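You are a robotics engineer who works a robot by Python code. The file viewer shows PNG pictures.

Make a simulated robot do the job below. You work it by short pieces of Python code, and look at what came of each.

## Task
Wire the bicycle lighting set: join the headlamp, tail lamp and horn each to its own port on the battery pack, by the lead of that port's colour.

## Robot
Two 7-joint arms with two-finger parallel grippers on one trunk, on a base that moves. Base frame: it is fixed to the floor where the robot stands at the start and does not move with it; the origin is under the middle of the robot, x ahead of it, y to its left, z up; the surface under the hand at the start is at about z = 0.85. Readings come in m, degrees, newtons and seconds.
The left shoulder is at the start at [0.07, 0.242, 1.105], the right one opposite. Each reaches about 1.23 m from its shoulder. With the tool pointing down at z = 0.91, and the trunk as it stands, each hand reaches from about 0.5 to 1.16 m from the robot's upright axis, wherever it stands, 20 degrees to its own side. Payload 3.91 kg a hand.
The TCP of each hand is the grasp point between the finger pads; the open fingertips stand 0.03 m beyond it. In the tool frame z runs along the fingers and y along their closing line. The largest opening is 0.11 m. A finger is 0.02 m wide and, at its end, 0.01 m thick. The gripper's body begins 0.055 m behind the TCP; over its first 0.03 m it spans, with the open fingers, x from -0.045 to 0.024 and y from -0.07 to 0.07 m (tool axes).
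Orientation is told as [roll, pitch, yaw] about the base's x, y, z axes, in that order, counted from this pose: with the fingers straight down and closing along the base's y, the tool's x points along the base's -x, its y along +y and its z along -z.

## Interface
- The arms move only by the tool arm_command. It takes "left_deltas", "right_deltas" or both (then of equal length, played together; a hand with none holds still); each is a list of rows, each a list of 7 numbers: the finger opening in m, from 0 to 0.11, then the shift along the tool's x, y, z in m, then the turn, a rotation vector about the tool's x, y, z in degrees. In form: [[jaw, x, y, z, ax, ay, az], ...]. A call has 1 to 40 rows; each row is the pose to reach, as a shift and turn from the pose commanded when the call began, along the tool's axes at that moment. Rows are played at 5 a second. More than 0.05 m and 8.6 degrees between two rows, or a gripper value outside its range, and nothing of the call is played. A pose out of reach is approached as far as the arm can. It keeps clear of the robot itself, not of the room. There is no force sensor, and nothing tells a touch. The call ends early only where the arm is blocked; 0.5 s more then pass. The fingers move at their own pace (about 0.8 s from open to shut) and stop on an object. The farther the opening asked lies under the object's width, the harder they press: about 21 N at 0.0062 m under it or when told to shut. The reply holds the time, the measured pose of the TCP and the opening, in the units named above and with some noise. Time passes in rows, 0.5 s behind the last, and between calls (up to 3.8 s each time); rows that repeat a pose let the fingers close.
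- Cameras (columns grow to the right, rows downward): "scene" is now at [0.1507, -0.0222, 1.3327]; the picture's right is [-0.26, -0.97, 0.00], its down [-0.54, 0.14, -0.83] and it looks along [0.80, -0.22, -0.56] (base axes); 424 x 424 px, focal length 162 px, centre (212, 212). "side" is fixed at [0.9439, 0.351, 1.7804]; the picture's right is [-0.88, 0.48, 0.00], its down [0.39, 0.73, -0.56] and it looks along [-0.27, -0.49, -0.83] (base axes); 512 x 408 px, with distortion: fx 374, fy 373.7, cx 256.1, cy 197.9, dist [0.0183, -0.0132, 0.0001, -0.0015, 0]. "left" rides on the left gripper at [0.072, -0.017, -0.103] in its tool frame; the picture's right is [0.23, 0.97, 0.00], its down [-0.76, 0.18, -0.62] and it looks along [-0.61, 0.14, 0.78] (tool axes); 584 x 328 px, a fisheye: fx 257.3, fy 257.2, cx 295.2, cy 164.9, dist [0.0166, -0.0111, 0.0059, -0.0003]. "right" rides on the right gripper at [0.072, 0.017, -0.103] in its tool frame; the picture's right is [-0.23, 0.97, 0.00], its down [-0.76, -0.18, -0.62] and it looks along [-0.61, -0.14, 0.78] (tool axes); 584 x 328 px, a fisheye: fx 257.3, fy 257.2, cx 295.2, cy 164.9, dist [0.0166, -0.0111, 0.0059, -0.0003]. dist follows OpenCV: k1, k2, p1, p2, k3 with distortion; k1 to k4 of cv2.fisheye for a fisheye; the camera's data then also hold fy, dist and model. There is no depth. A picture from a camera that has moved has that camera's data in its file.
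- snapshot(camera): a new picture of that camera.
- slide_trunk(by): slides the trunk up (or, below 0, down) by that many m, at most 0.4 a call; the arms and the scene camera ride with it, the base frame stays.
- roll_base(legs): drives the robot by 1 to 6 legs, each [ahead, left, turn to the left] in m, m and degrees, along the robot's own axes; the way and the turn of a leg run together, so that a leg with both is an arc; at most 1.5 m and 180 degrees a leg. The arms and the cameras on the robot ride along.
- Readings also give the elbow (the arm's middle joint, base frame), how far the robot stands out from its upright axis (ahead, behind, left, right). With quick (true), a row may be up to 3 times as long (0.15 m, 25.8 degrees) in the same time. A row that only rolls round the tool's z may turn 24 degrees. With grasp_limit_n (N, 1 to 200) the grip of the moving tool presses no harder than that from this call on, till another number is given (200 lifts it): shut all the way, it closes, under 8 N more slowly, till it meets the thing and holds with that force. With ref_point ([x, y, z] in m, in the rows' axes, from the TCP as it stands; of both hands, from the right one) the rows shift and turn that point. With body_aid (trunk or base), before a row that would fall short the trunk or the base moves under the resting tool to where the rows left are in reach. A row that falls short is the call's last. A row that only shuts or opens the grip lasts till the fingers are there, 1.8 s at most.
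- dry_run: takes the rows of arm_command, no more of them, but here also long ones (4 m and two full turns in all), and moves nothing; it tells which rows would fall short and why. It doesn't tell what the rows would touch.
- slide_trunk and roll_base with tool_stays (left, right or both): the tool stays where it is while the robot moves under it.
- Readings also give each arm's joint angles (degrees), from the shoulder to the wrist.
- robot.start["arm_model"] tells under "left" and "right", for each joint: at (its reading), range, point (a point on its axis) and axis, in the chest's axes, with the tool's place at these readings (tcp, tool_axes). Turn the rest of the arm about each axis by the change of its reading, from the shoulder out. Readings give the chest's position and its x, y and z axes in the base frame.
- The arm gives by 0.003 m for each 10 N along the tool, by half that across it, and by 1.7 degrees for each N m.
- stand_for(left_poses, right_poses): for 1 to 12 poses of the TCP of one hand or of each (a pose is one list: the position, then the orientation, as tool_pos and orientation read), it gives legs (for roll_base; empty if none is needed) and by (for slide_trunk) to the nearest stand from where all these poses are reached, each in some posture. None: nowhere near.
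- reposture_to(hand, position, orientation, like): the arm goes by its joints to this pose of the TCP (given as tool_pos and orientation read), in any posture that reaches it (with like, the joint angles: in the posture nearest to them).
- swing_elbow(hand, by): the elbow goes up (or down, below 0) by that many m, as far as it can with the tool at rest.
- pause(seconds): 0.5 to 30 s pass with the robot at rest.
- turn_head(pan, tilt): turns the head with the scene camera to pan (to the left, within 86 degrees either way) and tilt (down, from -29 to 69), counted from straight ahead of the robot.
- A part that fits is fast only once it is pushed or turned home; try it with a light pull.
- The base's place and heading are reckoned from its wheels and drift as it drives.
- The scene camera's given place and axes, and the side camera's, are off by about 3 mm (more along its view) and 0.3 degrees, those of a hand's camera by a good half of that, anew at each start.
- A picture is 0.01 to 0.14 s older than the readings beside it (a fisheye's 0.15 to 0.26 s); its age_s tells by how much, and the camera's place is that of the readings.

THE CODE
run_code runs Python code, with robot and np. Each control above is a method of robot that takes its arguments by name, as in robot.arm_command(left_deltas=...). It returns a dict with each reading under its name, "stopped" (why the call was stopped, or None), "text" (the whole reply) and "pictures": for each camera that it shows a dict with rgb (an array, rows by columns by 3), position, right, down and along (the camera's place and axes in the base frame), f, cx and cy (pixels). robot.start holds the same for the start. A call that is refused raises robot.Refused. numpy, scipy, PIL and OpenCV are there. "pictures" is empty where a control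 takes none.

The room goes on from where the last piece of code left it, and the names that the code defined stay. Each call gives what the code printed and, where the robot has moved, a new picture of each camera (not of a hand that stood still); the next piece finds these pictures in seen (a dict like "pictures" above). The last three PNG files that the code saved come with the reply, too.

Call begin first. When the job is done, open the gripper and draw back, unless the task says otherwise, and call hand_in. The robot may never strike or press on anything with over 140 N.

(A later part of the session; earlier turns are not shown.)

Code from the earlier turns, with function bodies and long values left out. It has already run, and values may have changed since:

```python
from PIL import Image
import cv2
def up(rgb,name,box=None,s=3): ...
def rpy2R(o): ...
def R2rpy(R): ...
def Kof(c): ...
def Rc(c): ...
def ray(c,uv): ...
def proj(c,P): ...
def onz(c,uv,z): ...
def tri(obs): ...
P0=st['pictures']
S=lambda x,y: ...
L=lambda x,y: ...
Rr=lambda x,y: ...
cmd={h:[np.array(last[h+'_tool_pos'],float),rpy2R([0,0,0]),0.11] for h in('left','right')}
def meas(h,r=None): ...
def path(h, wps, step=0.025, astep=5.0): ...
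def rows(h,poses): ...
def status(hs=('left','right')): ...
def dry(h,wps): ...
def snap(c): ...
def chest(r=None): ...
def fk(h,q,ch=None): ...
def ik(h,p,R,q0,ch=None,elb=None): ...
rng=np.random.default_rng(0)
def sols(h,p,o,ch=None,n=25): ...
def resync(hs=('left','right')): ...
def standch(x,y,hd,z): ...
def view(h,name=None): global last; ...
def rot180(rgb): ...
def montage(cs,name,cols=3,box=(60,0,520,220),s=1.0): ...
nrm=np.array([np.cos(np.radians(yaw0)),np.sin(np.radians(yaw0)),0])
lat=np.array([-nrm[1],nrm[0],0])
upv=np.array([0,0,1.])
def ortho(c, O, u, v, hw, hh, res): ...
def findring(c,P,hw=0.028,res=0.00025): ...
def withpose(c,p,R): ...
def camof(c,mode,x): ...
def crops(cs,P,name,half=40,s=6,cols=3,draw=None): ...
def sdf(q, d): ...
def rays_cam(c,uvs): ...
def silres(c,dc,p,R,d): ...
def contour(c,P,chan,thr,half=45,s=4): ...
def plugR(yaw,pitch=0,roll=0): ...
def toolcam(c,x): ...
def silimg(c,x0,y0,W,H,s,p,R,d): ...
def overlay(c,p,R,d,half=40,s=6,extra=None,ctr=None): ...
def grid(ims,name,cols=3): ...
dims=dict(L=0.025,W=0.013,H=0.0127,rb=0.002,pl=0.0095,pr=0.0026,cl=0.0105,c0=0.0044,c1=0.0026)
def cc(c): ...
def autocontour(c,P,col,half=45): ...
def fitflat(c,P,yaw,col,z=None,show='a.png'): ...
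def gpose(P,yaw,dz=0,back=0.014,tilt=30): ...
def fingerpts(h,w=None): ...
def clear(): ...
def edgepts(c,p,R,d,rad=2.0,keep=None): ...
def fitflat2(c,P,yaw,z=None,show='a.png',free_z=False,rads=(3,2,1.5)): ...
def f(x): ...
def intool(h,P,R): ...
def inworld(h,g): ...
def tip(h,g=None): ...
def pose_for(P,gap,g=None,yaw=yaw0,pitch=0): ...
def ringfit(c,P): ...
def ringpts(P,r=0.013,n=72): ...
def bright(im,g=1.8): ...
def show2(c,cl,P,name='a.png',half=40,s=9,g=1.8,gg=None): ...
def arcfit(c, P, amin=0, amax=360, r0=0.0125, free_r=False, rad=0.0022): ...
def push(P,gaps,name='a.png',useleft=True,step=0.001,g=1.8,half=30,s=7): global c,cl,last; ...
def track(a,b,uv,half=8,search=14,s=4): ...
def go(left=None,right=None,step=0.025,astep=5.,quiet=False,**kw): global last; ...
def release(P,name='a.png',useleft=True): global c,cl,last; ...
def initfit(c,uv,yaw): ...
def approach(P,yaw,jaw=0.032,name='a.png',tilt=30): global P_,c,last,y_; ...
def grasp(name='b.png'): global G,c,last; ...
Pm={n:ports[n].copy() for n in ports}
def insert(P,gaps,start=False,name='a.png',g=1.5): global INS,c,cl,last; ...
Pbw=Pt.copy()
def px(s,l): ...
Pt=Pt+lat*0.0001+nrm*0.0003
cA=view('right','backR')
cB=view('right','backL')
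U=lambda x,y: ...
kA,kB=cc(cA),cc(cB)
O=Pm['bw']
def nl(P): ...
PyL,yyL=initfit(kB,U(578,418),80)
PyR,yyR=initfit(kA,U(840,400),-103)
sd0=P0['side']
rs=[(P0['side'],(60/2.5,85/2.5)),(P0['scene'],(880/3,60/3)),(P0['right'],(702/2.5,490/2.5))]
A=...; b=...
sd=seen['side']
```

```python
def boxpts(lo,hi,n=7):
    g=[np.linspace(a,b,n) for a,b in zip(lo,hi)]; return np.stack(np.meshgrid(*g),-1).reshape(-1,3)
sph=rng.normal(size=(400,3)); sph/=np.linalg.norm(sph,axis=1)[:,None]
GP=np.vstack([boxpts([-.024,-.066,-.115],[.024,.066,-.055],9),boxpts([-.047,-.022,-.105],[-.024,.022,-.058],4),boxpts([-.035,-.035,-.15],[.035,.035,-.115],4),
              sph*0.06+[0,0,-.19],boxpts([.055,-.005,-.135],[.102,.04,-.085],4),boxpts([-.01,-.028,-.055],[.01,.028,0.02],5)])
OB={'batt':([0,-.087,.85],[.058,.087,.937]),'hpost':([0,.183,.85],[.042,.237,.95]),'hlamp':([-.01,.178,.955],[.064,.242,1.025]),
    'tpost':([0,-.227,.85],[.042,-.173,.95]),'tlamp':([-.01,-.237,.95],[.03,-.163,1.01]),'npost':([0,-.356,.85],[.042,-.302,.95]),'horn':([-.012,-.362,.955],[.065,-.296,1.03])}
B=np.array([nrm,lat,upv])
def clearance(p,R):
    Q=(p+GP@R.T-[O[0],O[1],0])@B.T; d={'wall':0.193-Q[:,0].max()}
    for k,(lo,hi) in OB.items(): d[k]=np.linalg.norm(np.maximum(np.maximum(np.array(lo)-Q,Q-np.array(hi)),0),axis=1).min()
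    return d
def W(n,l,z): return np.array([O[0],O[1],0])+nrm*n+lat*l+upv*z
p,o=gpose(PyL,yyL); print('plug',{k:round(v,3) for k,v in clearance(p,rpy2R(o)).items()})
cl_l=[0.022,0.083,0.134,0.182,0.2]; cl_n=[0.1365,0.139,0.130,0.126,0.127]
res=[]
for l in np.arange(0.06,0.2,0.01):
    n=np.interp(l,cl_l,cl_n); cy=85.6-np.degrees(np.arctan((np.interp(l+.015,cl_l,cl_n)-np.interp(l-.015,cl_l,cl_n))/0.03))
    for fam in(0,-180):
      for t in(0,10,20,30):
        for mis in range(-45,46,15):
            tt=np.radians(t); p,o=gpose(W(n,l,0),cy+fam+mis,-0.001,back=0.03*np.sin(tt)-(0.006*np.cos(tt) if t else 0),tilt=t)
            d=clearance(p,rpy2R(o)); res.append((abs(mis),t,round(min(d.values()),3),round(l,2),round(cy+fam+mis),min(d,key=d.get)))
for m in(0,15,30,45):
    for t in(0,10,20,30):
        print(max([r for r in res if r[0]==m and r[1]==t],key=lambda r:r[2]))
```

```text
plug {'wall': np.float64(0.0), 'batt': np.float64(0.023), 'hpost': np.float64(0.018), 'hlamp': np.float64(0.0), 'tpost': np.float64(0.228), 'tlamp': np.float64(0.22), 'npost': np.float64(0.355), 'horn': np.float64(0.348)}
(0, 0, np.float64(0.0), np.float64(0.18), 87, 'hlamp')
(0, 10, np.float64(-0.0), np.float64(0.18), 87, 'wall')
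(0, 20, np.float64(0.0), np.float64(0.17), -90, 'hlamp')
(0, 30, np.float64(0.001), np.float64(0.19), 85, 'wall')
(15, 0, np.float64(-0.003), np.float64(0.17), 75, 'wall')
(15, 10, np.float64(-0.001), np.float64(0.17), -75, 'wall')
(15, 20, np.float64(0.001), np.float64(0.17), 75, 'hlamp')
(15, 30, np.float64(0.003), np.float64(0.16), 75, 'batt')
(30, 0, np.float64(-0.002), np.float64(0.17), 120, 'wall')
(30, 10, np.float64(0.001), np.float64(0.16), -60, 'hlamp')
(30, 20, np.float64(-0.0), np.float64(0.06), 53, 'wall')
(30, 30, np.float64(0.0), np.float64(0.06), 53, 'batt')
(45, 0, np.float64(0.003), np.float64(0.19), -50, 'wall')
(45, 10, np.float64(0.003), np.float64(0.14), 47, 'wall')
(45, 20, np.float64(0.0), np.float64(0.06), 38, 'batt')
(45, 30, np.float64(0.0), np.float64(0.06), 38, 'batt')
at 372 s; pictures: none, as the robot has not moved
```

```python
V=lambda x,y:(90+x/5-.4,150+y/5-.4)
for z,a_,b_ in((1.225,(178,410),(490,300)),(1.215,(210,520),(528,412)),(1.18,(238,560),(537,452))):
    A_,B_=onz(sd,V(*a_),z),onz(sd,V(*b_),z); print(nl(A_),nl(B_),np.linalg.norm(A_-B_).round(3))
kl=cc(dict(seen['left'],hand='left',cmd=(cmd['left'][0],cmd['left'][1])))
tc=toolcam(cB,np.zeros(6))
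for uv in[(113,270),(503,222),(481,163),(128,218)]:
    o_,d_=ray(tc,uv); print(uv,[(o_+d_*(x-o_[0])/d_[0]).round(3) for x in(0.018,0.024)])
GP=np.vstack([boxpts([-.024,-.063,-.115],[.024,.063,-.055],13),boxpts([-.047,-.022,-.105],[-.024,.022,-.058],4),boxpts([-.035,-.035,-.15],[.035,.035,-.115],4),
              sph*0.055+[0,0,-.19],boxpts([.055,-.005,-.135],[.102,.04,-.085],4),boxpts([-.01,-.036,-.055],[.01,.036,0.02],5)])
OB.pop('hlamp')
for i,(n1,r1) in enumerate(((0.03,0.032),(0.045,0.026),(0.055,0.019),(0.064,0.012))): OB['hl%d'%i]=([-.01,.21-r1,.99-r1],[n1,.21+r1,.99+r1])
p,o=gpose(PyL,yyL); R=rpy2R(o); p=p+R[:,1]*0.011
for s in(0,0.03,0.06,0.09,0.12,0.16,0.2):
    d=clearance(p-R[:,2]*s,R); print(s,nl(p-R[:,2]*s),{k:round(float(v),3) for k,v in d.items() if v<0.035})
dry('right',[(p-R[:,2]*0.2,o),(p,o)])
```

```text
[0.1053 0.0896 1.225 ] [-0.0041  0.0905  1.225 ] 0.109
[0.1065 0.1283 1.215 ] [-0.0023  0.1326  1.215 ] 0.109
[0.1061 0.1268 1.18  ] [-0.0019  0.1293  1.18  ] 0.108
(113, 270) [array([ 0.018, -0.059, -0.072]), array([ 0.024, -0.05 , -0.076])]
(503, 222) [array([ 0.018,  0.059, -0.073]), array([ 0.024,  0.055, -0.076])]
(481, 163) [array([ 0.018,  0.065, -0.05 ]), array([ 0.024,  0.06 , -0.056])]
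(128, 218) [array([ 0.018, -0.064, -0.048]), array([ 0.024, -0.055, -0.054])]
0 [0.1163 0.2057 0.881 ] {'wall': 0.014, 'batt': 0.012, 'hpost': 0.01, 'hl0': 0.022, 'hl1': 0.007, 'hl2': 0.006, 'hl3': 0.015}
0.03 [0.1156 0.1908 0.907 ] {'wall': 0.015, 'batt': 0.012, 'hpost': 0.016, 'hl0': 0.022, 'hl1': 0.007, 'hl2': 0.006, 'hl3': 0.015}
0.06 [0.115  0.1758 0.9329] {'wall': 0.015, 'batt': 0.022, 'hl0': 0.023, 'hl1': 0.014, 'hl2': 0.019, 'hl3': 0.026}
0.09 [0.1143 0.1608 0.9589] {'wall': 0.016, 'hl0': 0.03, 'hl1': 0.028, 'hl2': 0.032, 'hl3': 0.034}
0.12 [0.1137 0.1458 0.9849] {'wall': 0.017, 'hl2': 0.034}
0.16 [0.1128 0.1258 1.0195] {'wall': 0.018}
0.2 [0.1119 0.1058 1.0542] {'wall': 0.018}
every row is in reach
at 372 s; pictures: scene, side
```

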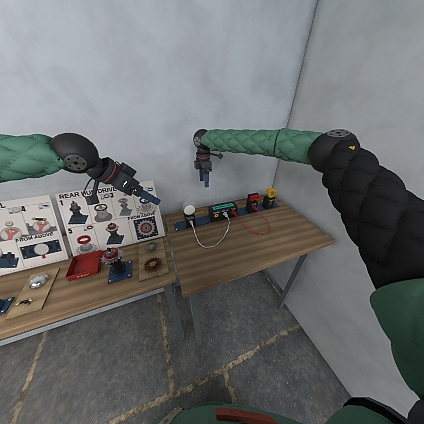

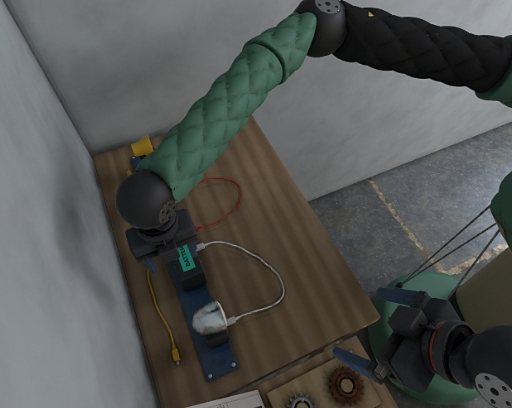

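```python
GP=np.vstack([boxpts([-.024,-.059,-.115],[.024,.059,-.055],13),GP[13**3:]])
p,o=gpose(PyL,yyL); R=rpy2R(o); p=p+R[:,1]*0.007
go(right=[(p-R[:,2]*0.22,o,0.036)],step=0.015,astep=3); clear()
go(right=[(p-R[:,2]*0.10,None)],step=0.01)
go(right=[(p-R[:,2]*0.05,None)],step=0.006); last=robot.pause(seconds=0.5)
c=view('right','yL'); P_,y_=fitflat2(cc(c),PyL,yyL,rads=(4,3,2,1.5)); print(nl(P_))
print({k:round(float(v),3) for k,v in clearance(*cmd['right'][:2]).items() if v<0.035})
up(snap('side')['rgb'],'b.png',(110,220,260,400),6)
```

```text
right [1.0011, -0.0197, 1.0715] [0.3, -29.8, 83.1] w 0.036 | cmd [ 1.0021 -0.0183  1.0715] [ -0.  -30.   83.1] | elb [0.4875, -0.2198, 1.251] q [90.1, 19.1, -90.5, 55.4, 118.1, -78.1, -69.9]
left forearm to stand 0.315; right elbow to wall 0.287
right [1.0065, 0.0399, 0.9662] [0.3, -29.8, 83.1] w 0.036 | cmd [1.0093 0.0412 0.9676] [ -0.  -30.   83.1] | elb [0.5069, -0.1871, 1.1922] q [84.4, 15.3, -91.7, 54.8, 115.1, -71.7, -69.3]
right [1.0115, 0.0653, 0.9236] [0.3, -29.8, 83.1] w 0.036 | cmd [1.0123 0.066  0.9243] [ -0.  -30.   83.1] | elb [0.5127, -0.1673, 1.1703] q [81.9, 13.1, -92.4, 53.1, 114.2, -69.3, -69.8]
fit [1.0219 0.1047 0.8557] 83.1 n 78 rms mm 0.26
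[0.1259 0.2199 0.8557]
{'wall': 0.015, 'batt': 0.018, 'hl0': 0.03, 'hl1': 0.017, 'hl2': 0.015, 'hl3': 0.022}
at 381 s; pictures: scene, right, side, a.png, b.png
```

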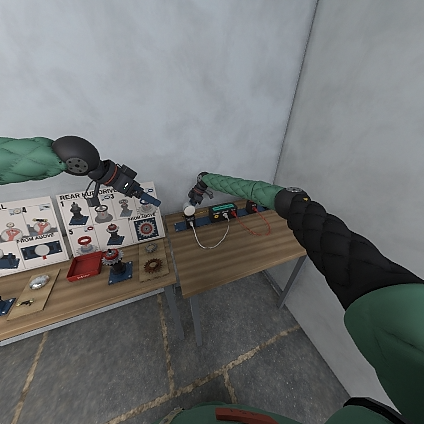

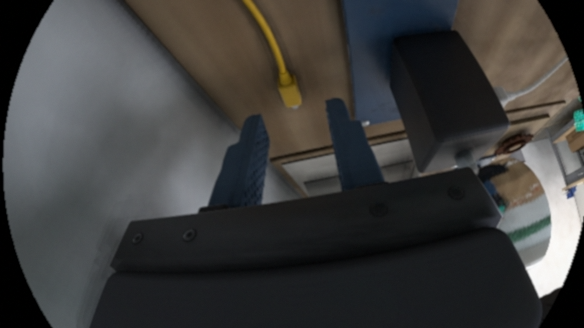

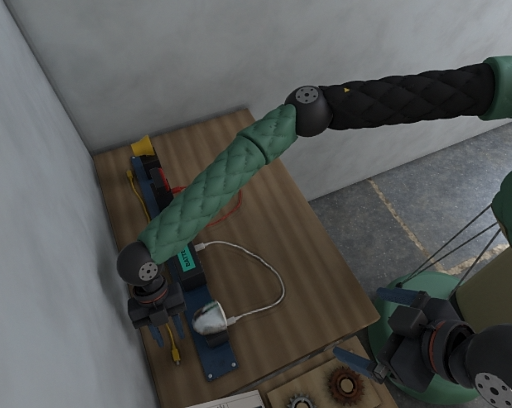

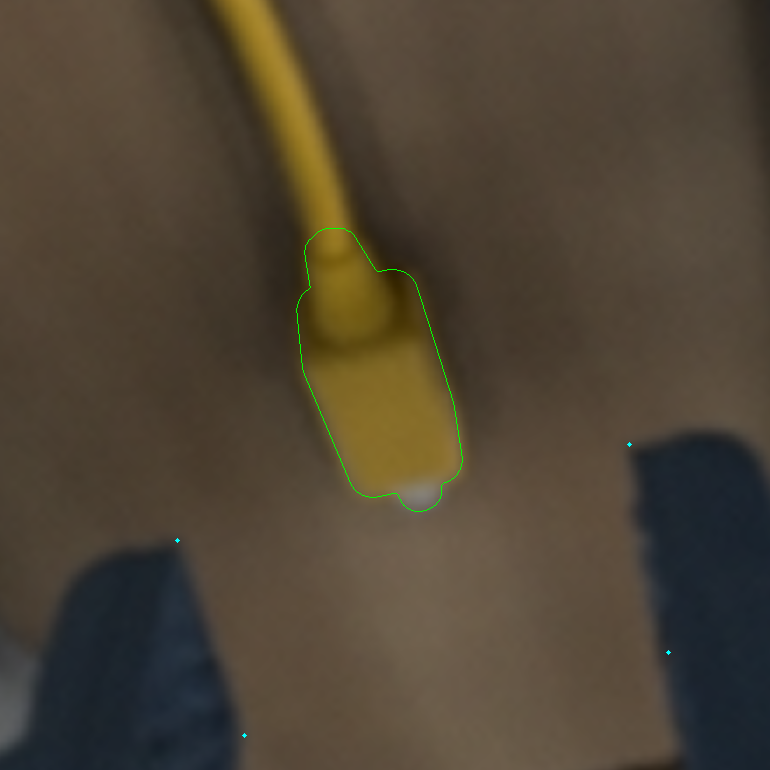

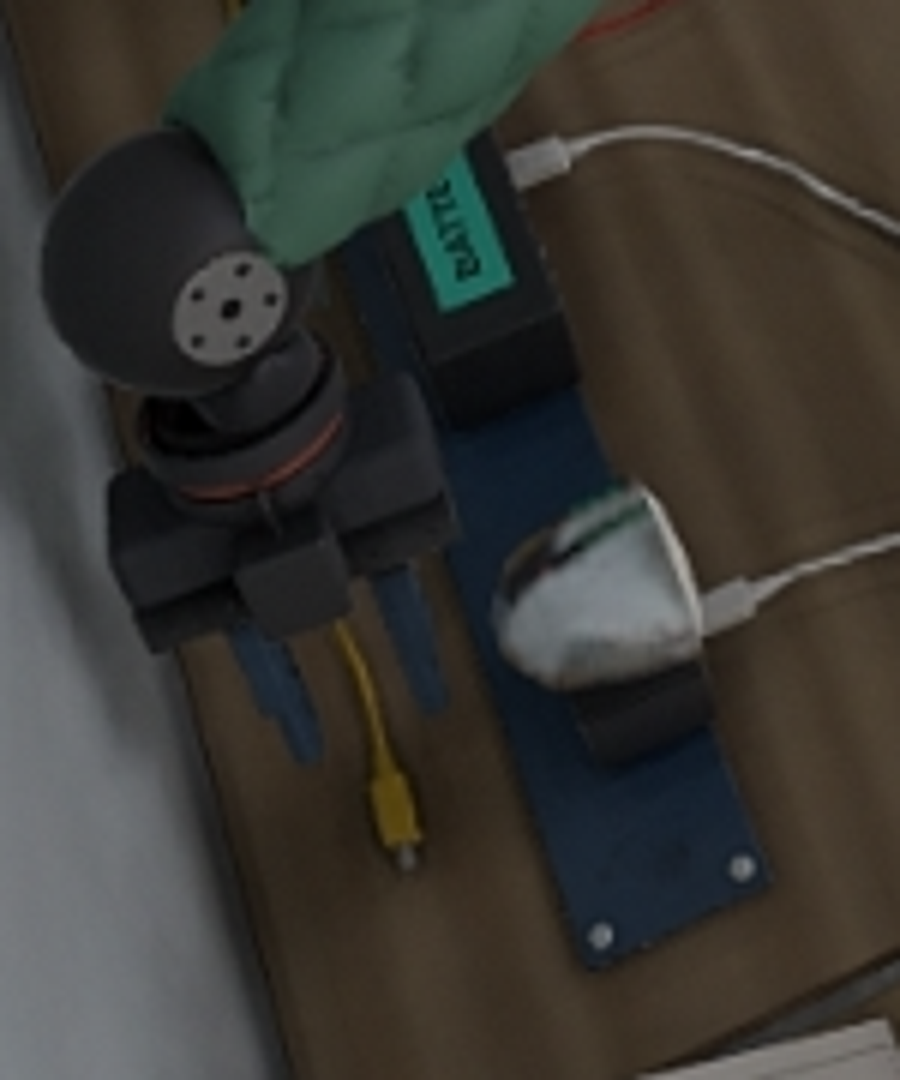

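```python
p,o=gpose(P_,y_,0.0008); R=rpy2R(o); p=p+R[:,1]*0.005
print({k:round(float(v),3) for k,v in clearance(p,R).items() if v<0.035})
go(right=[(p-R[:,2]*0.02,o,0.034),(p,o)],step=0.004); last=robot.pause(seconds=0.5)
c=view('right','yL'); P_,y_=fitflat2(cc(c),P_,y_,rads=(3,2,1.5)); fitflat2(cc(c),P_,y_,show=None,free_z=True,rads=(1.5,1.5))
print('in tool',intool('right',P_,plugR(y_))[0],'yaw diff',round(y_-R2rpy(cmd['right'][1])[2],1))
up(snap('side')['rgb'],'b.png',(110,220,260,400),5)
```

```text
{'wall': 0.014, 'batt': 0.016, 'hpost': 0.018, 'hl0': 0.03, 'hl1': 0.015, 'hl2': 0.008, 'hl3': 0.015}
right [1.0119, 0.0903, 0.8813] [0.3, -30.1, 83.1] w 0.0341 | cmd [1.0153 0.0914 0.8818] [  0.  -30.   83.1] | elb [0.52, -0.1434, 1.1485] q [79.3, 10.5, -92.8, 50.6, 113.6, -67.1, -70.8]
fit [1.0217 0.1038 0.8557] 83.5 n 98 rms mm 0.24
fit [1.0209 0.1009 0.8578] 82.7 n 102 rms mm 0.15
in tool [ 0.0017 -0.0049  0.0291] yaw diff 0.4
at 384 s; pictures: scene, right, side, a.png, b.png
```

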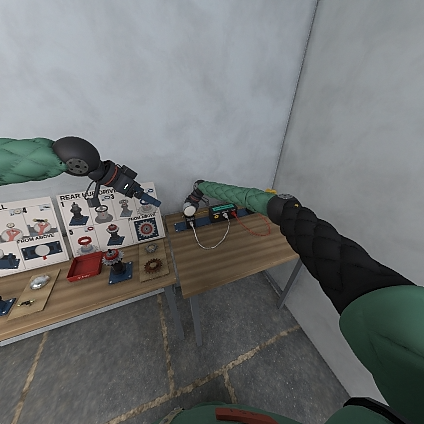

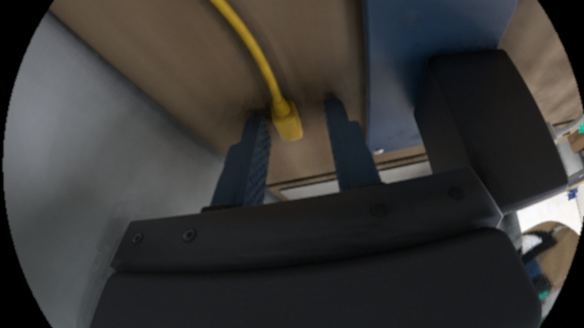

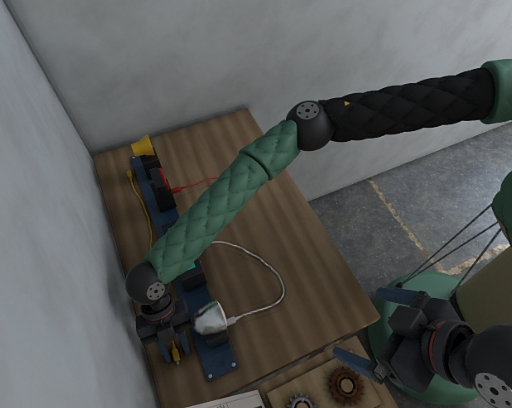

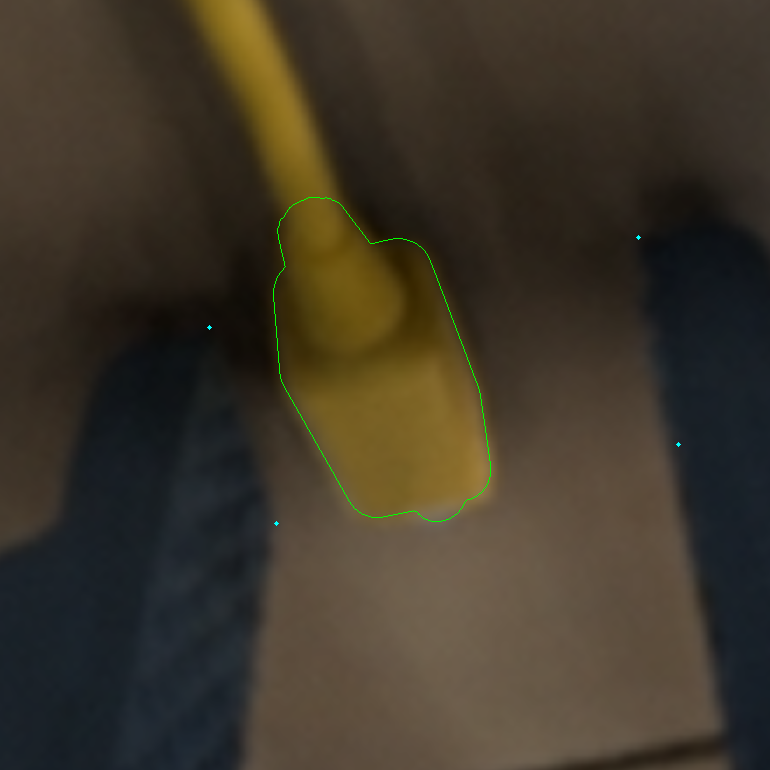

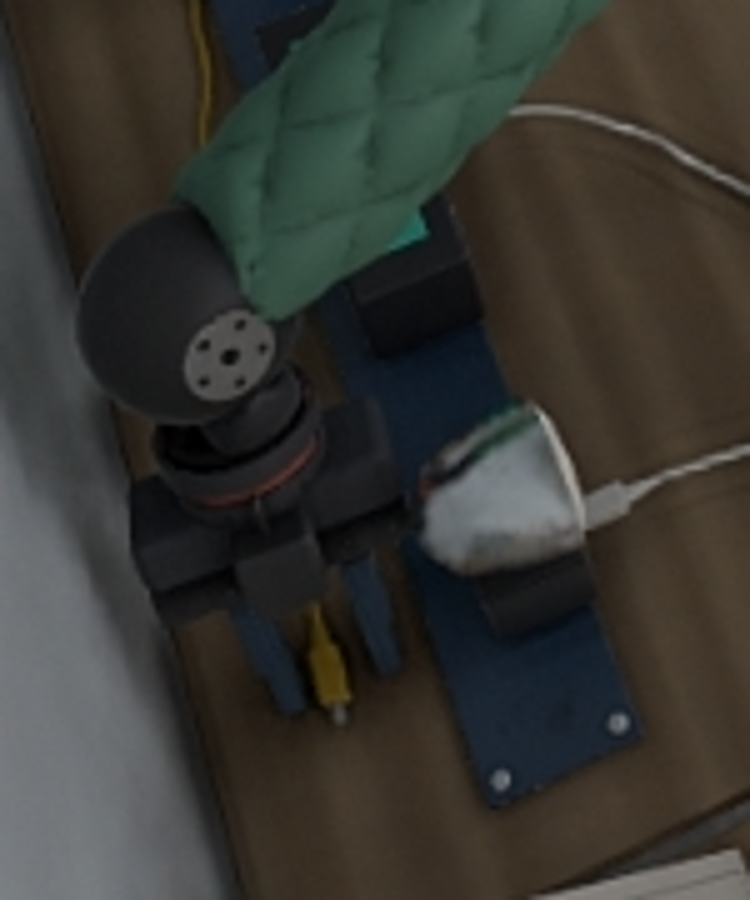

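```python
a=plugR(y_)[:,0]
go(right=[(cmd['right'][0]-a*0.002,None)],quiet=True); last=robot.pause(seconds=0.5)
c=view('right','yL'); P_,y_=fitflat2(cc(c),P_,y_,rads=(3,2,1.5),show=None)
g=intool('right',P_,plugR(y_)); print(g[0]); G=(np.array([g[0][0],0,g[0][2]]),rpy2R([0,-30,0]).T)
go(right=[(None,None,0.028)]*2,quiet=True); go(right=[(None,None,0.022)]*2,quiet=True); go(right=[(None,None,0.017)]*2,quiet=True); go(right=[(None,None,0.0)]*3)
p,R,_=cmd['right']
go(right=[(p+[0,0,0.006],None)],step=0.003,quiet=True)
go(right=[(p+[0,0,0.006]-R[:,2]*0.06,None)],step=0.006,quiet=True)
go(right=[(p-R[:,2]*0.22,None)],step=0.012); last=robot.pause(seconds=0.5)
c=view('right','lifted'); k=cc(c); k['rgb']=bright(k['rgb'],1.4)
Image.fromarray(overlay(k,*inworld('right',G),dims,half=35,s=9)[0]).save('a.png')
wy=[((1.0,-0.06,1.25),[0,-38,55]),((1.005,-0.10,1.45),[0,-50,40]),((1.005,-0.10,1.62),[0,-58,35])]
dry('right',wy)
dry('right',wy+[((0.75,-0.12,1.62),None),((0.73,-0.41,1.55),[0,-50,40]),((0.73,-0.41,1.45),None),((0.73,-0.1,1.0),[0,-30,30]),((0.80,-0.045,0.925),[0,-30,-4])])
```

```text
fit [1.0216 0.1042 0.8557] 83.6 n 97 rms mm 0.22
[-0.0004 -0.0047  0.0303]
right [1.0158, 0.0876, 0.881] [0.7, -30.1, 83.0] w 0.0118 | cmd [1.015  0.0894 0.8818] [  0.  -30.   83.1] | elb [0.5213, -0.1441, 1.1512] q [79.3, 10.4, -92.7, 50.1, 113.7, -67.6, -71.0]
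right [1.0003, -0.0206, 1.0741] [0.7, -30.1, 83.0] w 0.0118 | cmd [ 1.0018 -0.0198  1.0723] [  0.  -30.   83.1] | elb [0.4879, -0.2178, 1.2546] q [90.4, 19.1, -91.2, 55.1, 119.1, -78.2, -70.3]
every row is in reach
every row is in reach
at 396 s; pictures: scene, right, side, a.png
```

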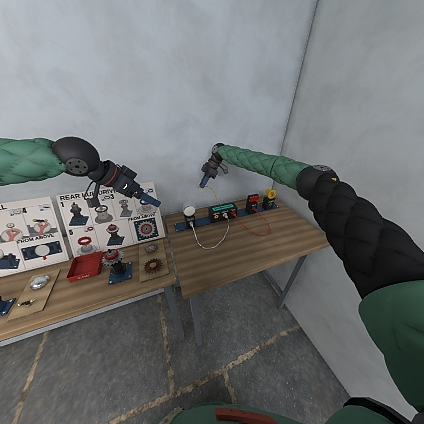

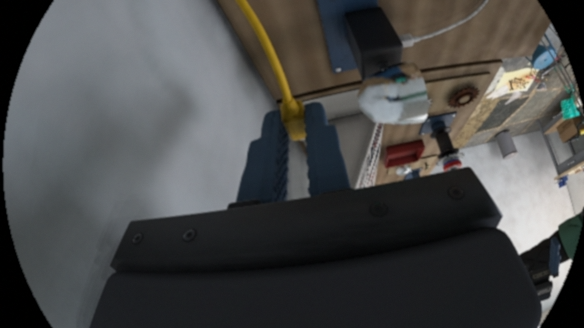

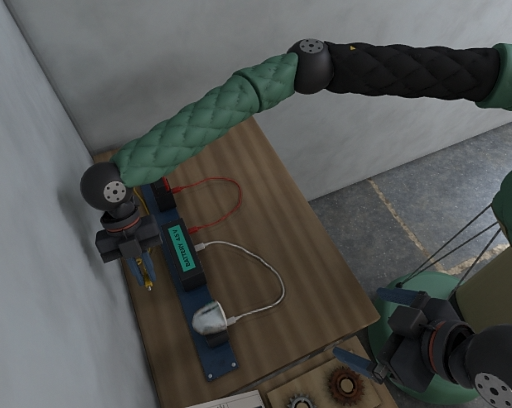

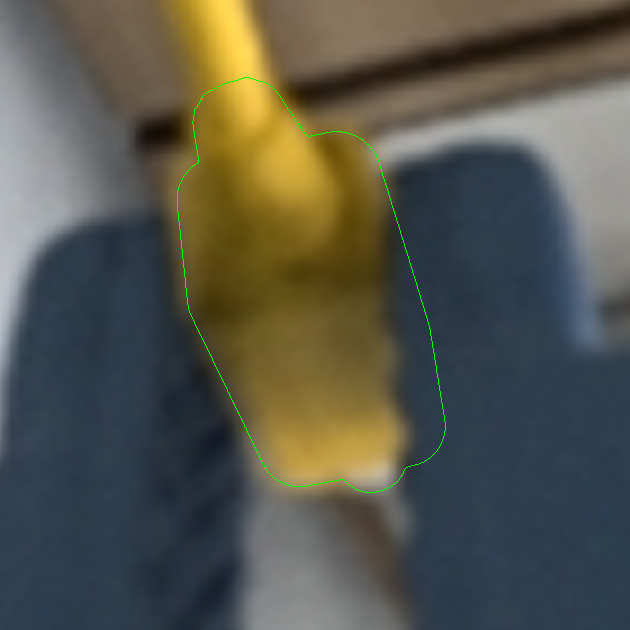

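```python
go(right=wy[:1],step=0.012,astep=3); a1=snap('left'); clear()
go(right=wy[1:2],step=0.012,astep=3); a2=snap('left'); clear()
grid([cv2.resize(rot180(k['rgb'][0:230,150:450]),None,fx=2.5,fy=2.5,interpolation=cv2.INTER_CUBIC) for k in(a1,a2)],'a.png',2)
```

```text
right [1.0009, -0.0622, 1.2488] [0.6, -38.0, 54.7] w 0.0118 | cmd [ 1.   -0.06  1.25] [ -0. -38.  55.] | elb [0.4411, -0.2692, 1.3312] q [98.8, 26.4, -88.0, 63.3, 118.3, -68.6, -40.3]
left forearm to stand 0.315; right elbow to wall 0.234
right [1.007, -0.1022, 1.4486] [0.7, -49.5, 39.8] w 0.0118 | cmd [ 1.005 -0.1    1.45 ] [ -0. -50.  40.] | elb [0.4174, -0.267, 1.406] q [108.0, 26.9, -84.3, 58.2, 119.0, -65.2, -27.7]
left forearm to stand 0.315; right elbow to wall 0.235
at 407 s; pictures: scene, right, side, a.png
```

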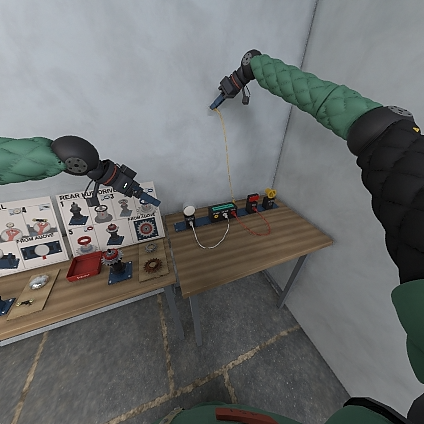

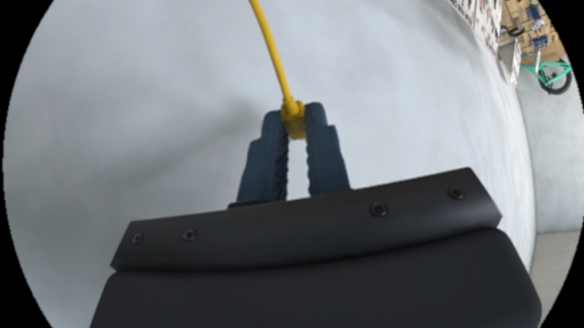

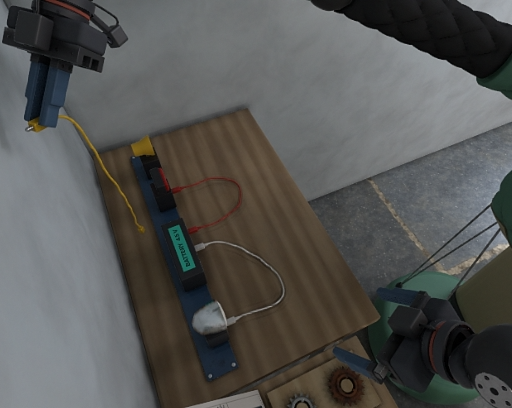

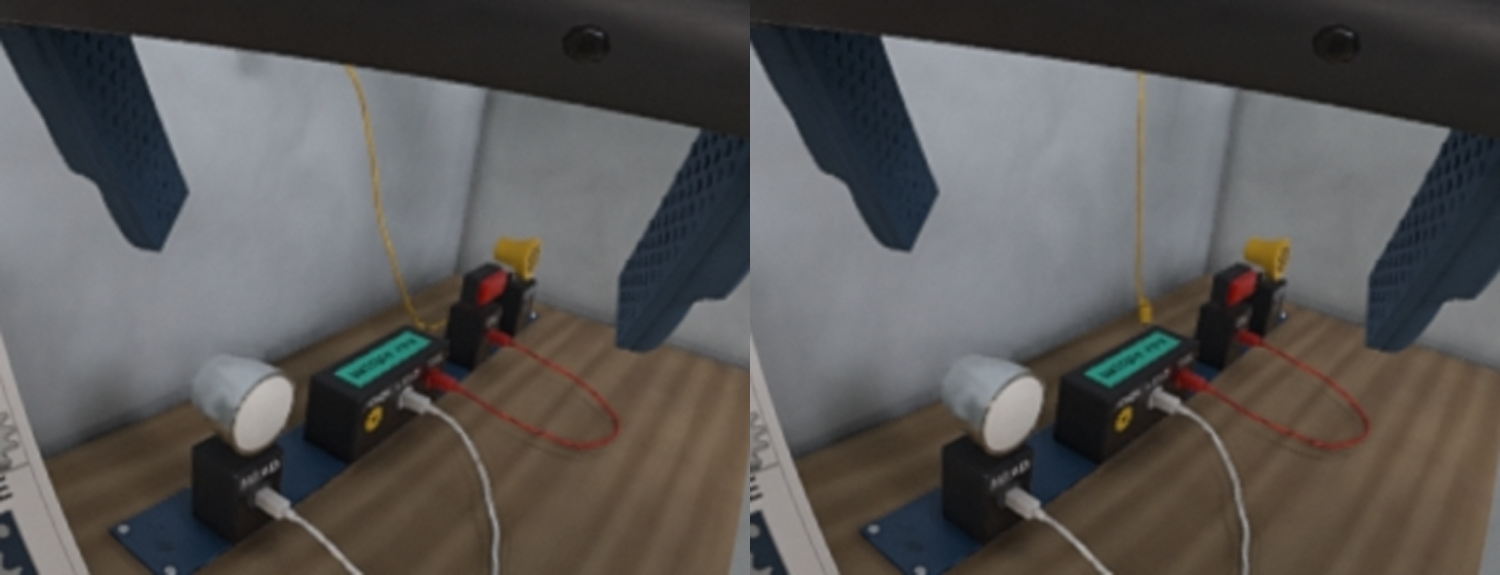

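```python
print(tri([(a2,(449-(1146-750)/2.5,229-318/2.5)),(seen['side'],(141,231))]))
go(right=[((1.0,-0.09,1.58),[0,-52,40])],step=0.01,astep=3); last=robot.pause(seconds=2)
a1=snap('left')
go(right=[((0.98,-0.09,1.58),None)],step=0.004,quiet=True)
go(right=[((0.78,-0.10,1.58),None)],step=0.008); last=robot.pause(seconds=3); a2=snap('left'); clear()
grid([cv2.resize(rot180(k['rgb'][0:230,150:450]),None,fx=2.5,fy=2.5,interpolation=cv2.INTER_CUBIC) for k in(a1,a2)],'a.png',2)
```

```text
(array([ 0.9711, -0.2292,  0.9078]), array([0.0133, 0.0133]))
right [1.003, -0.0922, 1.5799] [0.3, -51.6, 39.9] w 0.0118 | cmd [ 1.   -0.09  1.58] [ -0. -52.  40.] | elb [0.4323, -0.2168, 1.4674] q [114.9, 20.9, -82.5, 46.2, 121.8, -72.0, -29.1]
right [0.782, -0.1033, 1.5816] [0.7, -52.0, 39.5] w 0.0118 | cmd [ 0.78 -0.1   1.58] [ -0. -52.  40.] | elb [0.2542, -0.3645, 1.4545] q [119.4, 45.1, -82.6, 85.5, 121.4, -67.7, -11.9]
left forearm to stand 0.315; right elbow to wall 0.125
at 430 s; pictures: scene, right, side, a.png
```

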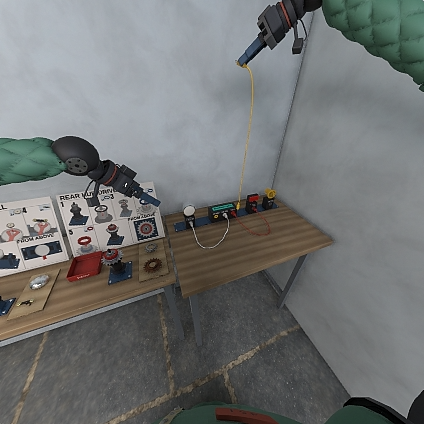

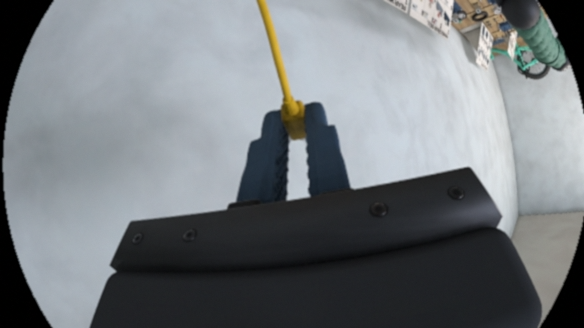

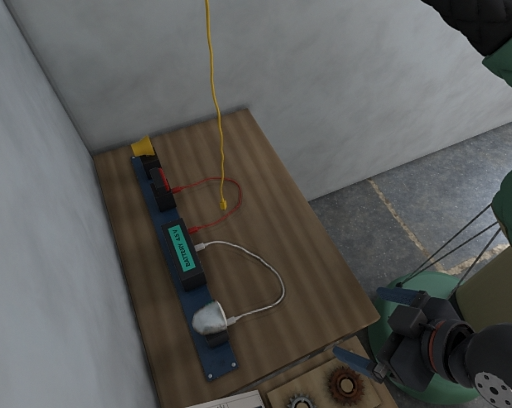

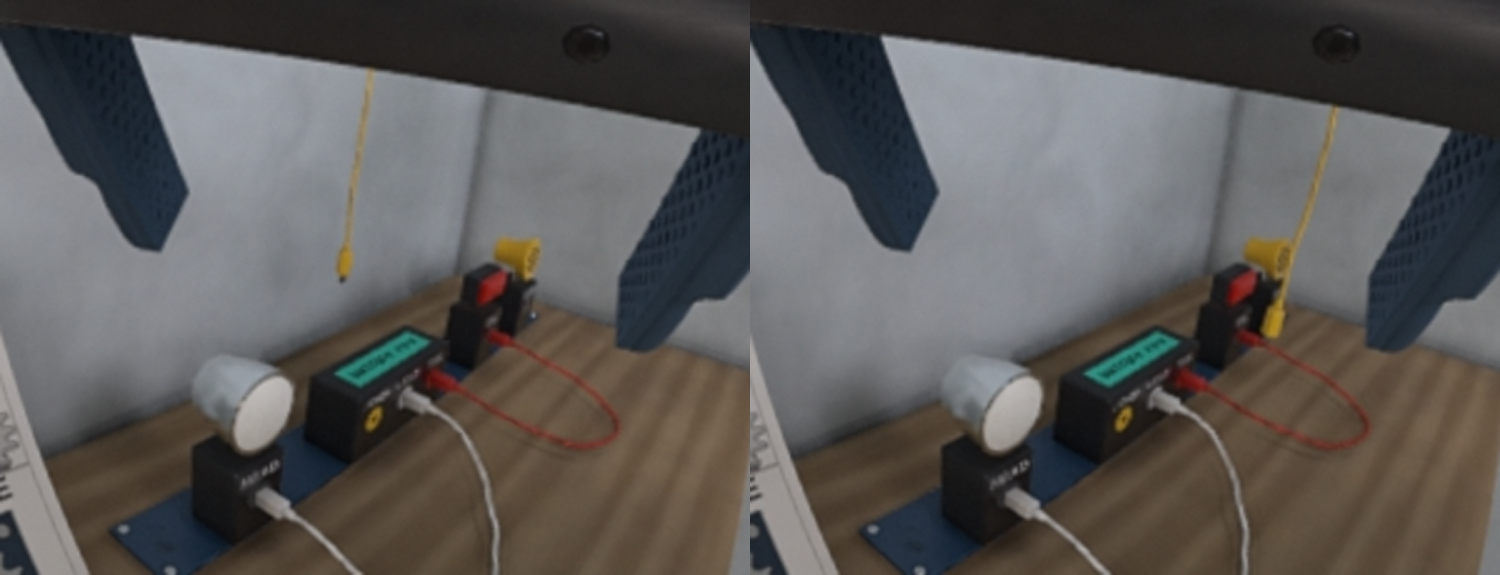

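```python
def lowyellow(k,box):
    im=k['rgb'].astype(float); m=((im[...,0]+im[...,1])/2-im[...,2]>60)&(im[...,1]>0.65*im[...,0])
    x0,y0,x1,y1=box; mm=np.zeros_like(m); mm[y0:y1,x0:x1]=m[y0:y1,x0:x1]
    d=cv2.blur(mm.astype(np.float32),(5,7)); j,i=np.unravel_index(d.argmax(),d.shape); return np.array([i,j]),d.max()
last=robot.pause(seconds=8)
for i in range(5):
    last=robot.pause(seconds=0.5); s1=snap('side'); print(lowyellow(s1,(190,150,300,280)))
s2=snap('scene'); s1=snap('side'); u1=lowyellow(s1,(190,150,300,280))[0]; u2=lowyellow(s2,(228,180,262,225))[0]
print(u1,u2,tri([(s1,u1),(s2,u2)]))
```

```text
(array([227, 202]), np.float32(0.9714286))
(array([227, 202]), np.float32(0.9714286))
(array([227, 202]), np.float32(0.9714286))
(array([227, 202]), np.float32(0.9714286))
(array([227, 202]), np.float32(0.9714286))
[227 202] [238 206] (array([ 0.7678, -0.1214,  1.0215]), array([0.0012, 0.0012]))
at 441 s; pictures: scene, side
```

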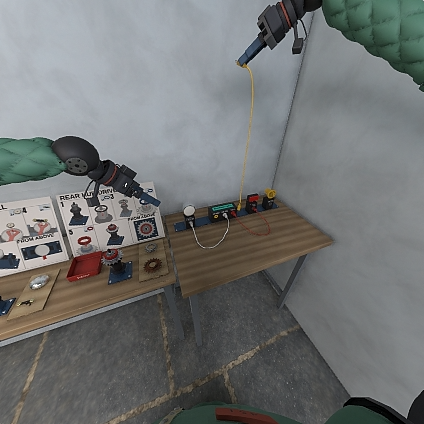

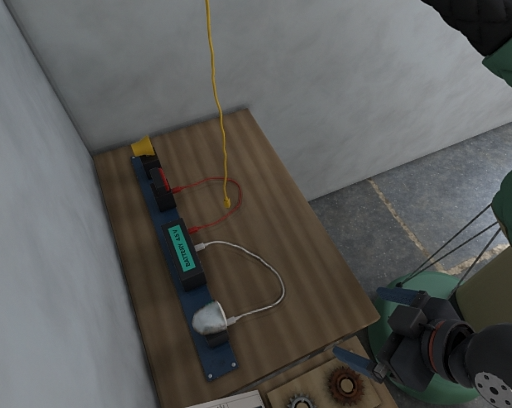

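```python
w1=[((0.76,-0.20,1.56),[0,-48,-15]),((0.725,-0.44,1.52),[0,-45,-20])]
w2=[((0.725,-0.44,1.445),None),((0.725,-0.435,1.428),None),((0.71,-0.34,1.33),[0,-40,-15])]
w3=[((0.705,-0.19,1.16),[0,-35,-10]),((0.725,-0.08,1.0),[0,-30,-4.4]),((0.775,-0.045,0.93),None)]
dry('right',w1+w2+w3)
go(right=w1[:1],step=0.01,astep=3); go(right=w1[1:],step=0.008,astep=3); clear()
last=robot.pause(seconds=8)
go(right=w2[:1],step=0.008); go(right=w2[1:],step=0.006); clear()
last=robot.pause(seconds=0.5); up(snap('side')['rgb'],'a.png',(120,90,320,260),5)
```

```text
every row is in reach
right [0.7612, -0.2043, 1.5604] [0.0, -47.4, -14.8] w 0.0118 | cmd [ 0.76 -0.2   1.56] [ -0. -48. -15.] | elb [0.1936, -0.3604, 1.512] q [132.7, 47.7, -100.1, 93.6, 88.2, -73.7, 42.7]
right [0.7273, -0.443, 1.521] [0.3, -44.8, -20.3] w 0.0118 | cmd [ 0.725 -0.44   1.52 ] [  0. -45. -20.] | elb [0.1357, -0.4014, 1.4455] q [129.3, 57.2, -101.9, 81.2, 89.2, -72.9, 24.8]
left forearm to stand 0.316; right elbow to wall 0.079
right [0.7263, -0.4436, 1.4453] [0.3, -44.9, -20.3] w 0.0118 | cmd [ 0.725 -0.44   1.445] [  0. -45. -20.] | elb [0.1187, -0.4134, 1.4174] q [127.0, 60.6, -104.7, 87.2, 86.7, -68.0, 28.1]
right [0.7111, -0.3424, 1.3305] [-0.1, -39.6, -15.1] w 0.0118 | cmd [ 0.71 -0.34  1.33] [  0. -40. -15.] | elb [0.1057, -0.4308, 1.3916] q [122.8, 63.5, -106.4, 102.3, 84.0, -66.6, 36.3]
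left forearm to stand 0.316; right elbow to wall 0.047
at 471 s; pictures: scene, right, side, a.png
```

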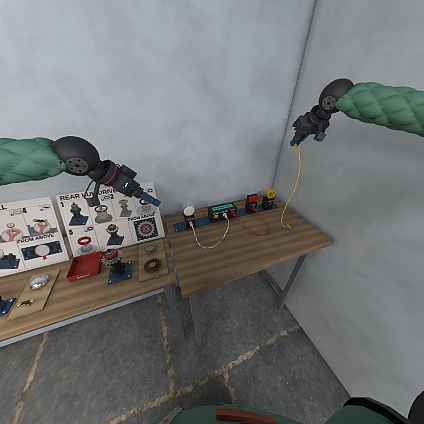

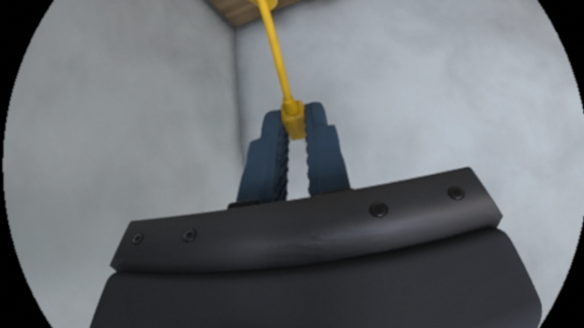

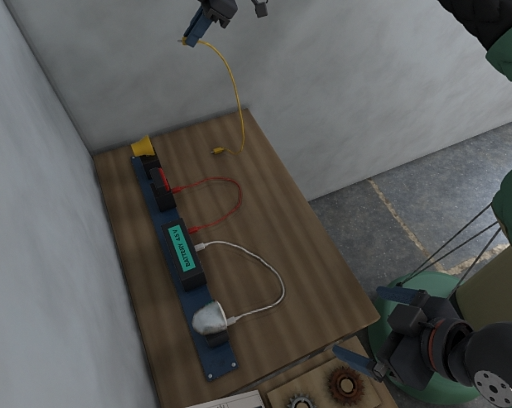

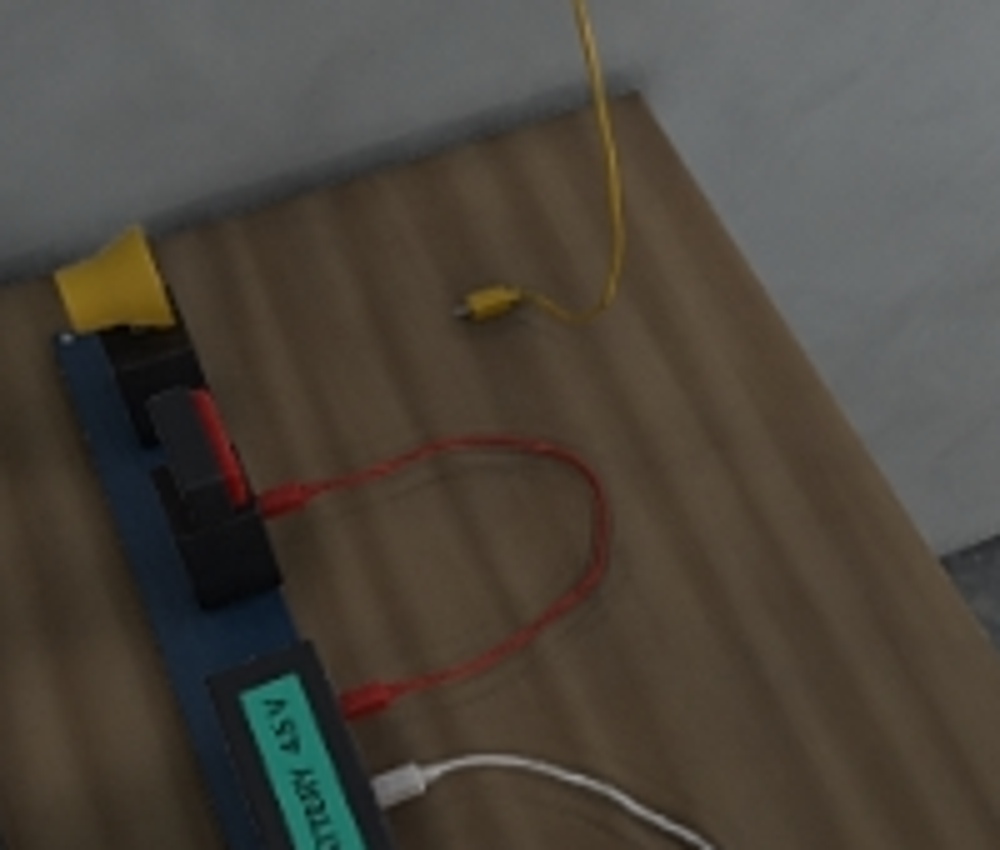

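```python
go(right=w3[:1],step=0.008); a1=snap('side')
go(right=w3[1:],step=0.008); a2=snap('side'); clear()
Pt=Pm['by']+(Pbw-Pm['bw'])
p,R=pose_for(Pt,0.03)
go(right=[(p,R)],step=0.008); last=robot.pause(seconds=0.5); a3=snap('side')
grid([cv2.resize(k['rgb'][100:340,120:320],None,fx=2.5,fy=2.5,interpolation=cv2.INTER_CUBIC) for k in(a1,a2,a3)],'b.png',3)
wl=[((0.78,0.14,1.10),[0,-46,-80]),((0.795,0.07,1.0),[0,-48,-80]),((0.797,0.055,0.955),[0,-48,-80])]
pl,Rl=np.array(wl[-1][0]),rpy2R(wl[-1][1]); GPs=GP.copy(); GP=np.vstack([GP*[1,-1,1],boxpts([-.012,-.072,-.06],[.012,.072,0.03],5)])
print({k:round(float(v),3) for k,v in clearance(pl,Rl).items() if v<0.05}); GP=GPs
dry('left',wl)
```

```text
right [0.7044, -0.1923, 1.162] [0.1, -34.5, -10.2] w 0.0118 | cmd [ 0.705 -0.19   1.16 ] [  0. -35. -10.] | elb [0.1559, -0.4244, 1.3694] q [115.2, 59.3, -111.8, 116.8, 73.9, -61.1, 53.3]
right [0.7732, -0.0473, 0.9307] [0.4, -29.7, -4.6] w 0.0118 | cmd [ 0.775 -0.045  0.93 ] [  0.  -30.   -4.4] | elb [0.337, -0.3641, 1.2913] q [97.9, 40.9, -116.2, 110.5, 58.3, -52.9, 68.4]
left forearm to stand 0.314; right elbow to wall 0.132
right [0.8138, -0.0473, 0.9264] [0.4, -29.8, -4.6] w 0.0118 | cmd [ 0.8153 -0.044   0.9251] [  0.  -30.   -4.4] | elb [0.3605, -0.3471, 1.2818] q [96.6, 37.9, -115.0, 104.8, 60.5, -51.8, 65.5]
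{'hpost': 0.027, 'hl0': 0.016, 'hl1': 0.018, 'hl2': 0.02, 'hl3': 0.021}
every row is in reach
at 488 s; pictures: scene, right, side, b.png
```

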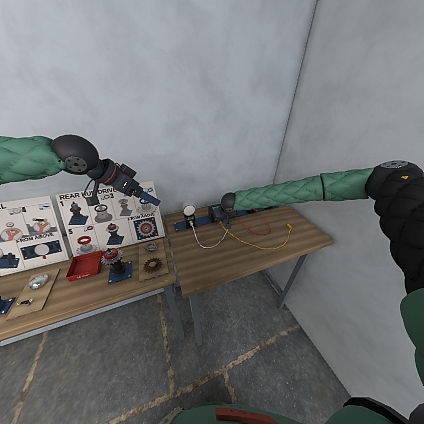

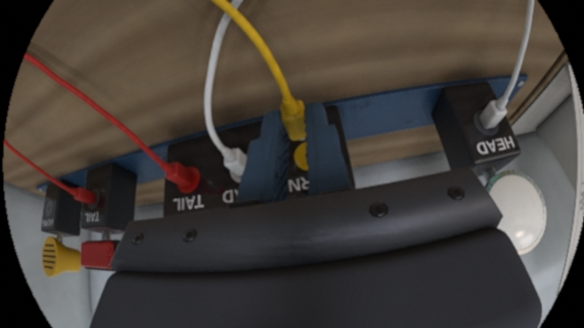

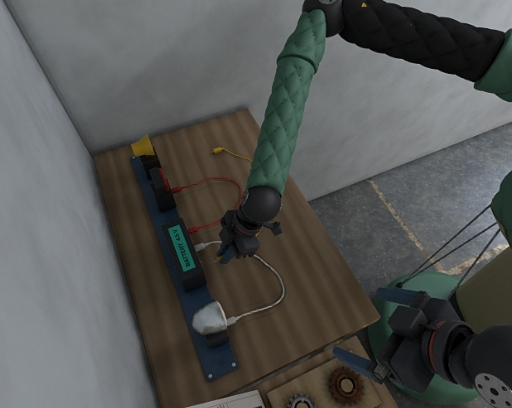

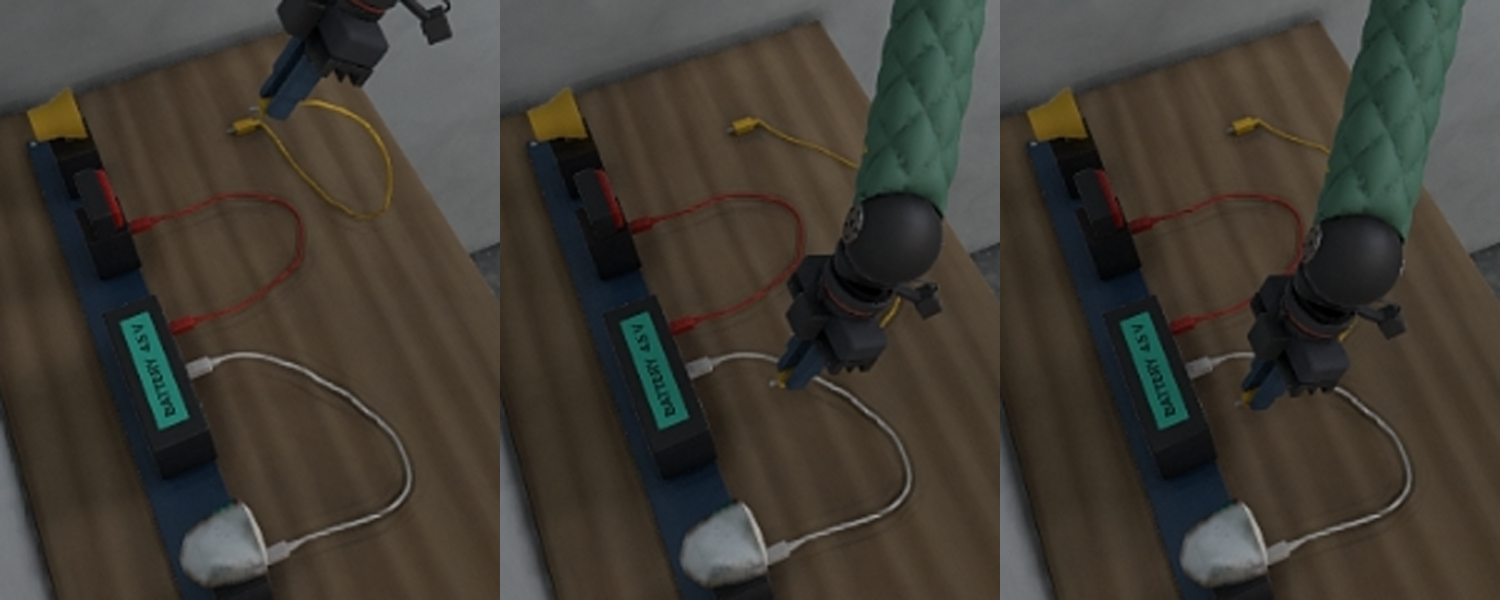

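```python
wl=[((0.765,0.14,1.10),[0,-46,-80]),((0.785,0.07,1.0),[0,-48,-80]),((0.79,0.055,0.955),[0,-48,-80])]
go(left=wl[:1],step=0.02); clear(); go(left=wl[1:],step=0.015); clear()
last=robot.pause(seconds=0.5)
c=view('right','appr'); cl=view('left','appr'); show2(c,cl,Pt,g=1.5,half=45,s=8)
arcfit(cc(c),Pt,115,245,r0=0.0127)
```

```text
left [0.7653, 0.1391, 1.0988] [-0.1, -46.4, -80.2] w 0.1103 | cmd [0.765 0.14  1.1  ] [ -0. -46. -80.] | elb [0.6906, 0.7626, 1.3577] q [108.1, 46.1, -113.0, 119.9, 80.9, -30.2, 19.8]
left forearm to stand 0.212; right elbow to wall 0.152
left [0.7899, 0.0541, 0.954] [0.0, -48.2, -80.3] w 0.1103 | cmd [0.79  0.055 0.955] [ -0. -48. -80.] | elb [0.7357, 0.6689, 1.2596] q [93.0, 36.2, -111.8, 108.5, 62.3, -24.1, 29.3]
left forearm to stand 0.108; right elbow to wall 0.152
arc d lat,z,r mm [ 0.96  0.52 12.7 ] n 33 med 0.09
at 495 s; pictures: scene, left, side, a.png
```

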